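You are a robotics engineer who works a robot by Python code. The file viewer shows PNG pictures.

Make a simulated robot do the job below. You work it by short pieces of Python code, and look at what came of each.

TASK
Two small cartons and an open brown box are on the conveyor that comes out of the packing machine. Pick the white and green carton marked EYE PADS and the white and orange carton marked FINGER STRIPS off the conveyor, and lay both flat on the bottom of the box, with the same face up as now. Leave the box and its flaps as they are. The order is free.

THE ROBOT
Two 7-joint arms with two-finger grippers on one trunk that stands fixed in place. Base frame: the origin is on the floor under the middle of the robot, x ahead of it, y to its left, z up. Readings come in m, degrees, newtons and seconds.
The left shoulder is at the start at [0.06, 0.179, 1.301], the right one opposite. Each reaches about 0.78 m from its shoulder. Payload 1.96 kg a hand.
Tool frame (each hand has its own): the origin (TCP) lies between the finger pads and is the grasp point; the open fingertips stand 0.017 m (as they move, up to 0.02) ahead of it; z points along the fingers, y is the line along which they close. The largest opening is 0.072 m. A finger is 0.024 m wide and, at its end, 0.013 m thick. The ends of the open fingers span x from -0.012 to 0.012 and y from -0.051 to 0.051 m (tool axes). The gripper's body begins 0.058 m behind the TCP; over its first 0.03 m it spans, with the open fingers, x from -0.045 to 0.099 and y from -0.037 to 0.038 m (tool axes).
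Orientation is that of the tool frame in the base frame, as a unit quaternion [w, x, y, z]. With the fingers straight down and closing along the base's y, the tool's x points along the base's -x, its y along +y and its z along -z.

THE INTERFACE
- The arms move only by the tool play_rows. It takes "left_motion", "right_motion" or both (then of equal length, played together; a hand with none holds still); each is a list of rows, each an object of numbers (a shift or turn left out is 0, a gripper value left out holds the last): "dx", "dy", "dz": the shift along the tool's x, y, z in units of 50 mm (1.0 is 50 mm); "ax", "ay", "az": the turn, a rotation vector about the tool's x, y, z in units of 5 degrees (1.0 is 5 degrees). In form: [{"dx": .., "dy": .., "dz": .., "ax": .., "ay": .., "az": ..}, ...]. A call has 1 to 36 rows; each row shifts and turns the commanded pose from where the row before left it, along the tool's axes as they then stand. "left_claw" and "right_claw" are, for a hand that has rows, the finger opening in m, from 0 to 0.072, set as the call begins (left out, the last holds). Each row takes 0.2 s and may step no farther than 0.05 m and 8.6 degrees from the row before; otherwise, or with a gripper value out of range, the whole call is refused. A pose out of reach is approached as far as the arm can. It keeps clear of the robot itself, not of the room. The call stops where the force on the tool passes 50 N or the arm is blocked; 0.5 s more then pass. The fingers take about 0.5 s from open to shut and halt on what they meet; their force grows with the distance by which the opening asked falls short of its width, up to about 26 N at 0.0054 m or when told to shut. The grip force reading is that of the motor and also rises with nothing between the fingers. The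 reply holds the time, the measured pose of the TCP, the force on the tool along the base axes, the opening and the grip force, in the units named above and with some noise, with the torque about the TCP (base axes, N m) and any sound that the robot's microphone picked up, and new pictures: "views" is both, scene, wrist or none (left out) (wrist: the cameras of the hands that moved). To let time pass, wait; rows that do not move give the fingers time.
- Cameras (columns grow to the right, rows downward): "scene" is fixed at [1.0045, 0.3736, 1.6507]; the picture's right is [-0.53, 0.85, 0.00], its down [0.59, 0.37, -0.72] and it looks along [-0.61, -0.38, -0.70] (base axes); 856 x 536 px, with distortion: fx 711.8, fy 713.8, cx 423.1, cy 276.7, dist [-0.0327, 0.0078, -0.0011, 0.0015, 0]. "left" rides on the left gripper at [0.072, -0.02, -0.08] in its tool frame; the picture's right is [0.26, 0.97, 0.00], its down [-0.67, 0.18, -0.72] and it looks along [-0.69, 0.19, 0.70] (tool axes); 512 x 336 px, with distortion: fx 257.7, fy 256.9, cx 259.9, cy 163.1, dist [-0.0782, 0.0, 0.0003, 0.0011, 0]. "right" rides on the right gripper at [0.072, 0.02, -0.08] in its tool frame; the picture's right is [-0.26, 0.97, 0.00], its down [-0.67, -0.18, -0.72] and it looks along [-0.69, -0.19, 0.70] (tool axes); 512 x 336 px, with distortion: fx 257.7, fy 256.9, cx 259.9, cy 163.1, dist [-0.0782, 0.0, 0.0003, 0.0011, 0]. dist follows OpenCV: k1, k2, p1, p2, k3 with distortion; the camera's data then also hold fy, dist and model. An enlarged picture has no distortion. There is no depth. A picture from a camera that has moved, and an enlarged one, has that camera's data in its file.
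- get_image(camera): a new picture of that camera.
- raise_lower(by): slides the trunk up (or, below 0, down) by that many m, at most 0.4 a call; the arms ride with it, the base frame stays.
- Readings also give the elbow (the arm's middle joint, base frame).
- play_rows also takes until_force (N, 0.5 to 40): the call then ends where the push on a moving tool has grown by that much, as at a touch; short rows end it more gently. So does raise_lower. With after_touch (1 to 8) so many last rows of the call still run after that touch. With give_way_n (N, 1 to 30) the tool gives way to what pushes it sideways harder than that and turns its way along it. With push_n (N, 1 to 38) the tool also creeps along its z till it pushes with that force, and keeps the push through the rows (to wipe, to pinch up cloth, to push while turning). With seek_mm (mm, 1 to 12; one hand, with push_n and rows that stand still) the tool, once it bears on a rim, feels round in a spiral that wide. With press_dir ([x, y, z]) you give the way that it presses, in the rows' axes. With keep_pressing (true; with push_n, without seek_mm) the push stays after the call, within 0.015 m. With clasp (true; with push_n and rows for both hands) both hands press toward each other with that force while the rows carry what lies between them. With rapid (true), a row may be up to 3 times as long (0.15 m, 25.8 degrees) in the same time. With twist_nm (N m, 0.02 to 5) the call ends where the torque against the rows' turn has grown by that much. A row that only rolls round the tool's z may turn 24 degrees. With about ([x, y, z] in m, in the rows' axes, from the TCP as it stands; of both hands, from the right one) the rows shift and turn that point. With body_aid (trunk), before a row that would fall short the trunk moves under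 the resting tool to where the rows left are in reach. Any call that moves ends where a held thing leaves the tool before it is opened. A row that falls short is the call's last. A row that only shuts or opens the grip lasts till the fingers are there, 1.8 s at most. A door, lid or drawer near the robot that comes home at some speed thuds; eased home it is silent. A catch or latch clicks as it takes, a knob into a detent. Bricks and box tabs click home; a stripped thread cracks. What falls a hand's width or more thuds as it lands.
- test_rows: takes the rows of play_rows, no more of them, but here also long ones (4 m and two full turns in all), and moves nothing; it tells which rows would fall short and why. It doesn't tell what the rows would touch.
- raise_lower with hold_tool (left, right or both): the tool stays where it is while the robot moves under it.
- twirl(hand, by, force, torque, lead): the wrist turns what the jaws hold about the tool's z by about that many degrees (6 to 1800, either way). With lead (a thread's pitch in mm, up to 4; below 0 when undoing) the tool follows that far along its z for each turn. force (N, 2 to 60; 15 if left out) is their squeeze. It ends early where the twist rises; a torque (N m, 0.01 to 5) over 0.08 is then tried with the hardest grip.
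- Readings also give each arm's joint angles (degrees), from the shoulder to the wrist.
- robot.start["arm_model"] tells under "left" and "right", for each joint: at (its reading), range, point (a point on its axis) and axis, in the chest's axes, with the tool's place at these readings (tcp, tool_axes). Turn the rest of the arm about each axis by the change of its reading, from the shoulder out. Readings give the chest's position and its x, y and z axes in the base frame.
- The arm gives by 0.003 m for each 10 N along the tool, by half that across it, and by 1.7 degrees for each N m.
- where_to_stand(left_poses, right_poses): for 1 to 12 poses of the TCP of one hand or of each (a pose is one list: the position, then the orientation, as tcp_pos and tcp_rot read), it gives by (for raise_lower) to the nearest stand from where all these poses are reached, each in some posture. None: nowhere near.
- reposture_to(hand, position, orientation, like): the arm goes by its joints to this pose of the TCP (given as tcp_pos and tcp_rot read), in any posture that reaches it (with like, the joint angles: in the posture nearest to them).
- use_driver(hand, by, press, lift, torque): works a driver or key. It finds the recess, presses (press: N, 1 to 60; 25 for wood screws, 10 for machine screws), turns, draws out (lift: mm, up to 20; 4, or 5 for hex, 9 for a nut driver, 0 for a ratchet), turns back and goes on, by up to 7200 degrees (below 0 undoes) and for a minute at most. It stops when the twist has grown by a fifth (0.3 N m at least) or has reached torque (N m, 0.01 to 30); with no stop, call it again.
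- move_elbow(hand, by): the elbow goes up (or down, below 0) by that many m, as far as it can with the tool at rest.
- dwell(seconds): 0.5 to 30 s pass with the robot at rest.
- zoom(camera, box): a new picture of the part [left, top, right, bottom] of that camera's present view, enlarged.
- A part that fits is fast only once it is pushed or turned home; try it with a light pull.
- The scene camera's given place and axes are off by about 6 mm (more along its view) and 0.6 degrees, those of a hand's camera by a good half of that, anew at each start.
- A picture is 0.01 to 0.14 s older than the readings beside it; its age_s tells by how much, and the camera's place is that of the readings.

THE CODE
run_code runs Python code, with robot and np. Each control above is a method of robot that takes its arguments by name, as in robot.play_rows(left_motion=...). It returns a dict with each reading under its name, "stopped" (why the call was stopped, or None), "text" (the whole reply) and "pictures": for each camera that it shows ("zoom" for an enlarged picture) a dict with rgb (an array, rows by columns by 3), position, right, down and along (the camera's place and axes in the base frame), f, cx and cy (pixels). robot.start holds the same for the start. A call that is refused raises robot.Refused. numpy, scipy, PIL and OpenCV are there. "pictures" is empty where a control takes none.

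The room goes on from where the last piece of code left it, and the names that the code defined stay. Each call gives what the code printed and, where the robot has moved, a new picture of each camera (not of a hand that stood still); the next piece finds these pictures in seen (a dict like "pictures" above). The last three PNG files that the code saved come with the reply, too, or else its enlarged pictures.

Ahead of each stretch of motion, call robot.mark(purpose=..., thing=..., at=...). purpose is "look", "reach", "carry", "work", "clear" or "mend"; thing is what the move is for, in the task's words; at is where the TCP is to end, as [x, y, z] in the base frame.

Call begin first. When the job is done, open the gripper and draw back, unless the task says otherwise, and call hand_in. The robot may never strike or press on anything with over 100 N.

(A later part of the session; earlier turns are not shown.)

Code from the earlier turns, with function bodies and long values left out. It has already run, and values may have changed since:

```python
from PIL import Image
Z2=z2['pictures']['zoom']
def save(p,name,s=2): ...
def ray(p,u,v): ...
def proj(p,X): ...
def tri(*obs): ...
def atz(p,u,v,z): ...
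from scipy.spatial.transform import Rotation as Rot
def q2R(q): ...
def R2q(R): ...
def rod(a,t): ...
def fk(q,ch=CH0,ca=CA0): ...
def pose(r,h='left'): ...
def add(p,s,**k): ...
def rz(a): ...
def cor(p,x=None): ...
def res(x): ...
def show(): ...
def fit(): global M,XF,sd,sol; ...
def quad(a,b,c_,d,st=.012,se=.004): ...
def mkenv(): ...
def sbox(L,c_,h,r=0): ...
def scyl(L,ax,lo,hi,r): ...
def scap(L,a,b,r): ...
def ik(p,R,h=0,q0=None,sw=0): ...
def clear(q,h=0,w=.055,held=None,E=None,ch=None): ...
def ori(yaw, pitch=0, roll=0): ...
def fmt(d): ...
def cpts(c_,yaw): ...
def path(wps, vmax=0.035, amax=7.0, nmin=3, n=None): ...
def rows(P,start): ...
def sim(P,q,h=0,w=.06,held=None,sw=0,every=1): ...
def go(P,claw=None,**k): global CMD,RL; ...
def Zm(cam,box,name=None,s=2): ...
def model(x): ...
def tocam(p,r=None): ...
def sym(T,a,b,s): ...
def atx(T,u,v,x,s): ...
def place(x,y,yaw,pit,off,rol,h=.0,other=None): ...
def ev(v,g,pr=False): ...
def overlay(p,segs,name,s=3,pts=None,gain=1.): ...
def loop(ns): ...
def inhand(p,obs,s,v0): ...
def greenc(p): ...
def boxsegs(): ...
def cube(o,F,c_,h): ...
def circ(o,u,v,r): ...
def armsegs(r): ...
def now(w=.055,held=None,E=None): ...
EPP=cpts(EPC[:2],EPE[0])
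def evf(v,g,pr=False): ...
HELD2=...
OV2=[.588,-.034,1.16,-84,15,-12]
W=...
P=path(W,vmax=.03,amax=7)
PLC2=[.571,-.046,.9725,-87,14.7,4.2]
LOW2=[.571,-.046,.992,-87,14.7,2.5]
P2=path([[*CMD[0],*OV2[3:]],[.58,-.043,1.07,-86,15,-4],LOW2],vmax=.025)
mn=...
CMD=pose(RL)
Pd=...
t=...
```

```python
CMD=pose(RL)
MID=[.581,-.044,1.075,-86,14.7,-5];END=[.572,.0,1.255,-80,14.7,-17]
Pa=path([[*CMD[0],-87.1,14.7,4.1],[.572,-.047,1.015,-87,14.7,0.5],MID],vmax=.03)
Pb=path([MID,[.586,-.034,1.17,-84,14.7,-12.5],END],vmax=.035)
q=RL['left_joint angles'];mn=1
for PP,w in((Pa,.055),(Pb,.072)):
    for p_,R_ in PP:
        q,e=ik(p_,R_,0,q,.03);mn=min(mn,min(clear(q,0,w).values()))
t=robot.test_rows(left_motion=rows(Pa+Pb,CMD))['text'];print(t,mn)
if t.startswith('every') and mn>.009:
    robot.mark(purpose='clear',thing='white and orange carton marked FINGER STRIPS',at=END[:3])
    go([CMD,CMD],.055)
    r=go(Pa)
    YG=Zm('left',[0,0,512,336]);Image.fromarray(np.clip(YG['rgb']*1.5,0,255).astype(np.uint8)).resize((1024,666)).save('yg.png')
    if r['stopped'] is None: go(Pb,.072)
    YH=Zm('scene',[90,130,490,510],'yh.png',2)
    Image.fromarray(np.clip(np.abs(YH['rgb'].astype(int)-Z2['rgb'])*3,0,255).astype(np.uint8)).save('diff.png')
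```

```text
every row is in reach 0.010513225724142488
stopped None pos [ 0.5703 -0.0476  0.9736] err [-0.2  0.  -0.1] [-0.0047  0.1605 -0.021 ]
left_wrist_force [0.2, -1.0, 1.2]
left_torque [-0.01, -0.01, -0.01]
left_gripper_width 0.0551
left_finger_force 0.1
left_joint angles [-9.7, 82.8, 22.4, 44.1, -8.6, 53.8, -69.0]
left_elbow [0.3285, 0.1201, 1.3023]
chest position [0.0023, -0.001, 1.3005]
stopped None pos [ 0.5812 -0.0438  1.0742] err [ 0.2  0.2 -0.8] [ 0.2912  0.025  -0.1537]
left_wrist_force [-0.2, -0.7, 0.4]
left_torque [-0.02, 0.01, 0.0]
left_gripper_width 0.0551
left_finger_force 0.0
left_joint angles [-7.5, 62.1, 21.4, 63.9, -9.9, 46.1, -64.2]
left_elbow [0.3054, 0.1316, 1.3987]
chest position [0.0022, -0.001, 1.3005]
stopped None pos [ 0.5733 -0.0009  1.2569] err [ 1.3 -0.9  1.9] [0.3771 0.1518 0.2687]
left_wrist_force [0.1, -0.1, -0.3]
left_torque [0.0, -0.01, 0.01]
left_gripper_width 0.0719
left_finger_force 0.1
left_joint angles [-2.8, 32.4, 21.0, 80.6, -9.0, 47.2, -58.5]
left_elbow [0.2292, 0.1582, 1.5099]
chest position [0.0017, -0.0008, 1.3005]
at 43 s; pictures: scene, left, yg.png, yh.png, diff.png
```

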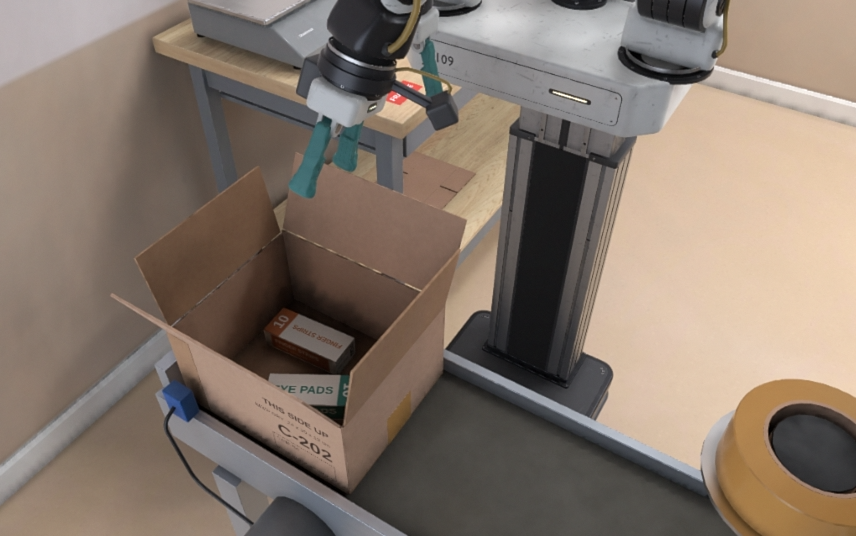

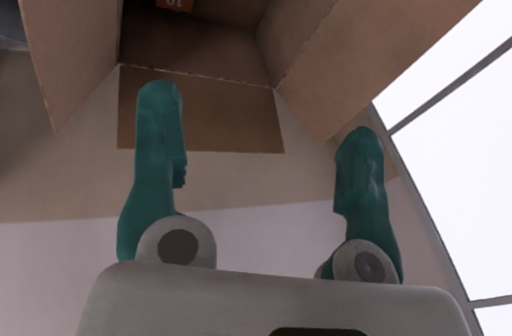

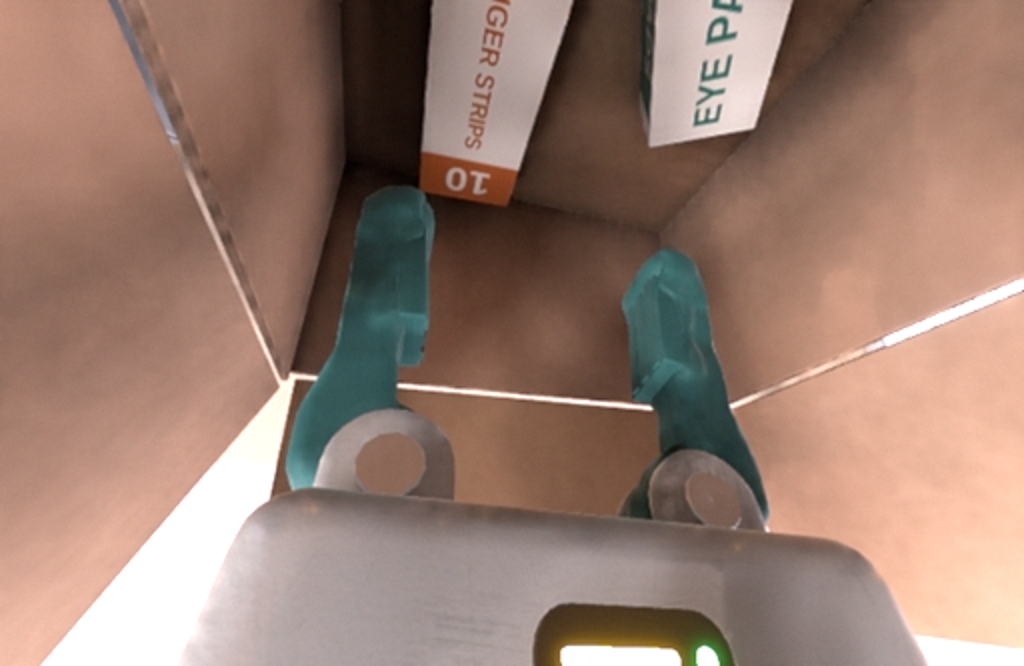

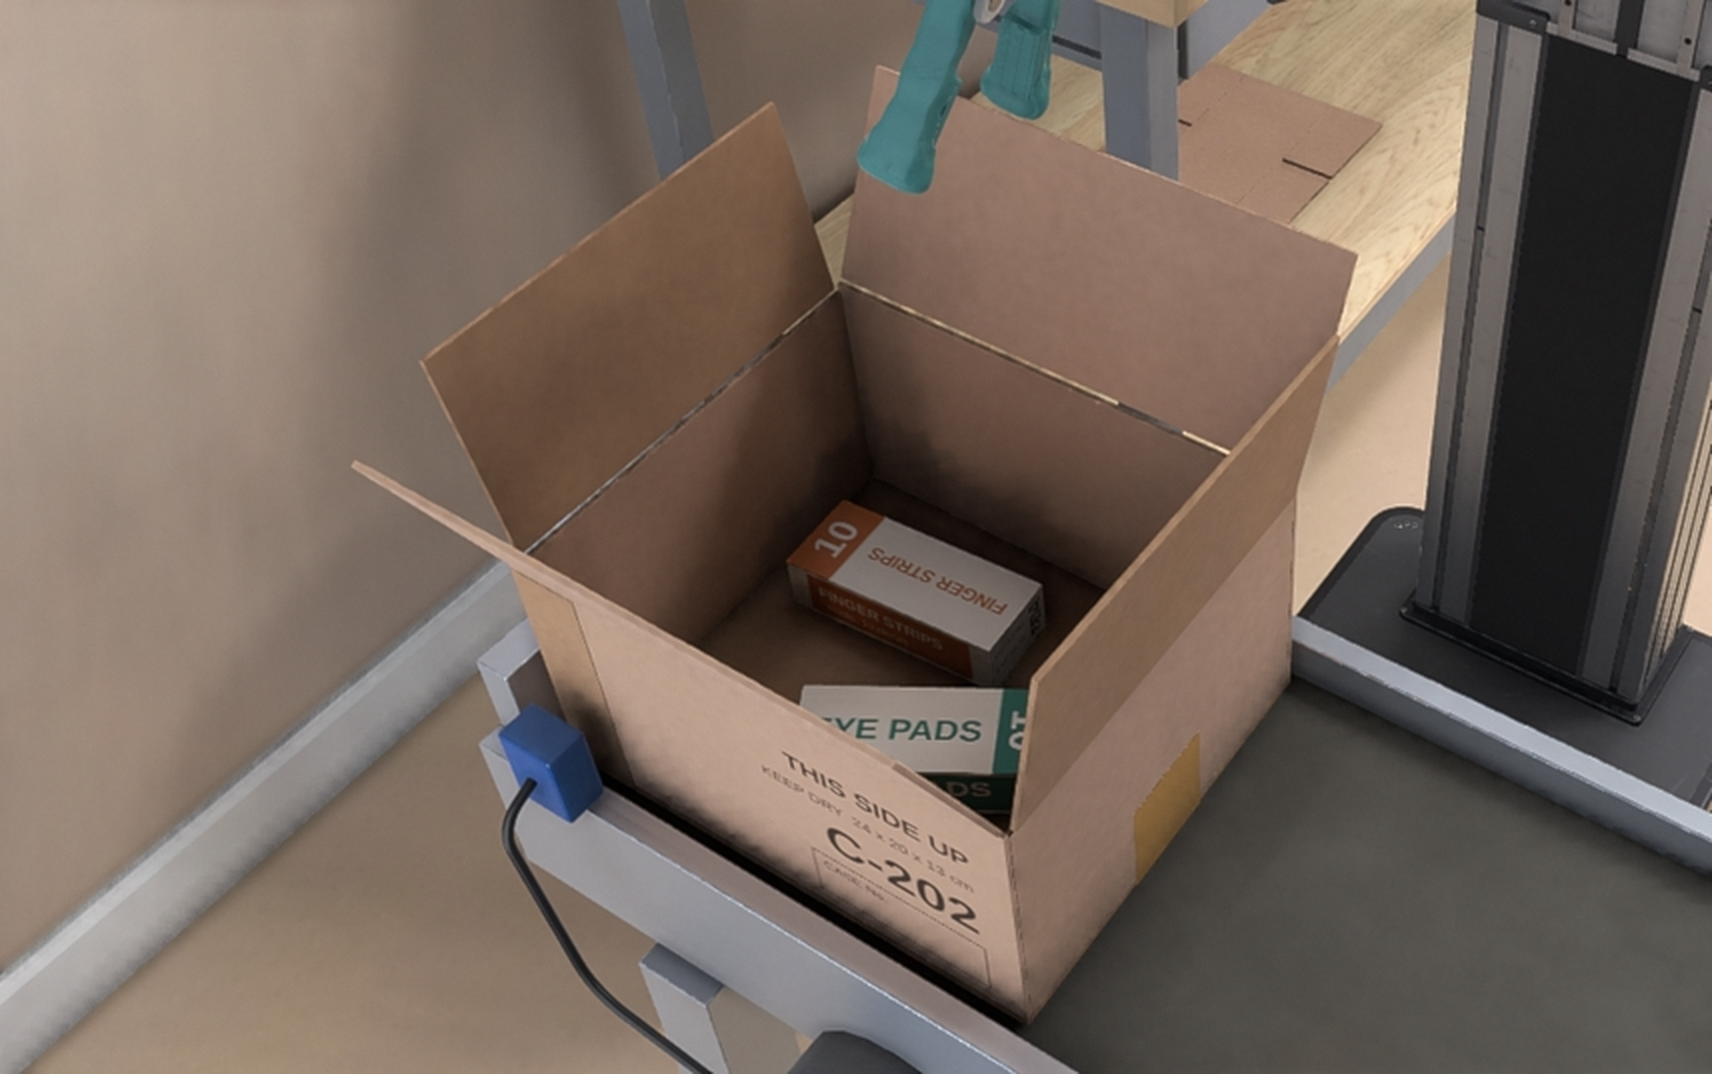

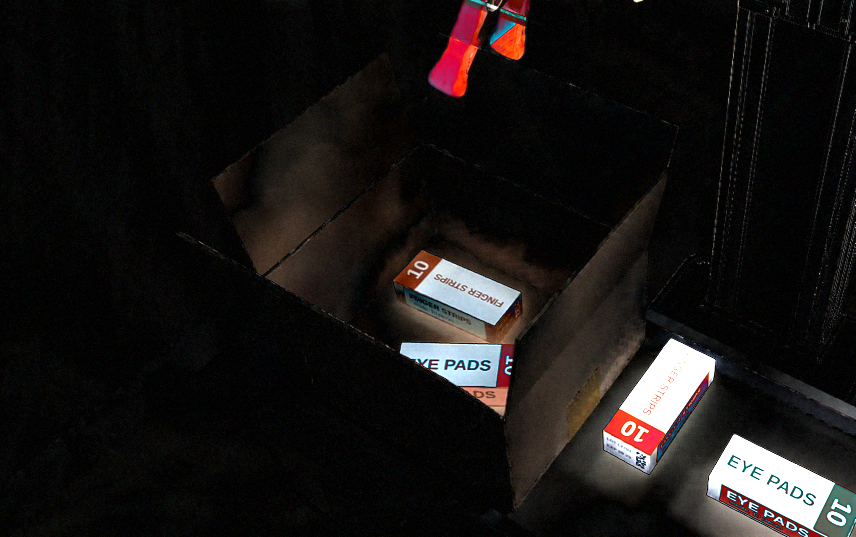

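Request:
hand_in()

```text
Handed in.
```

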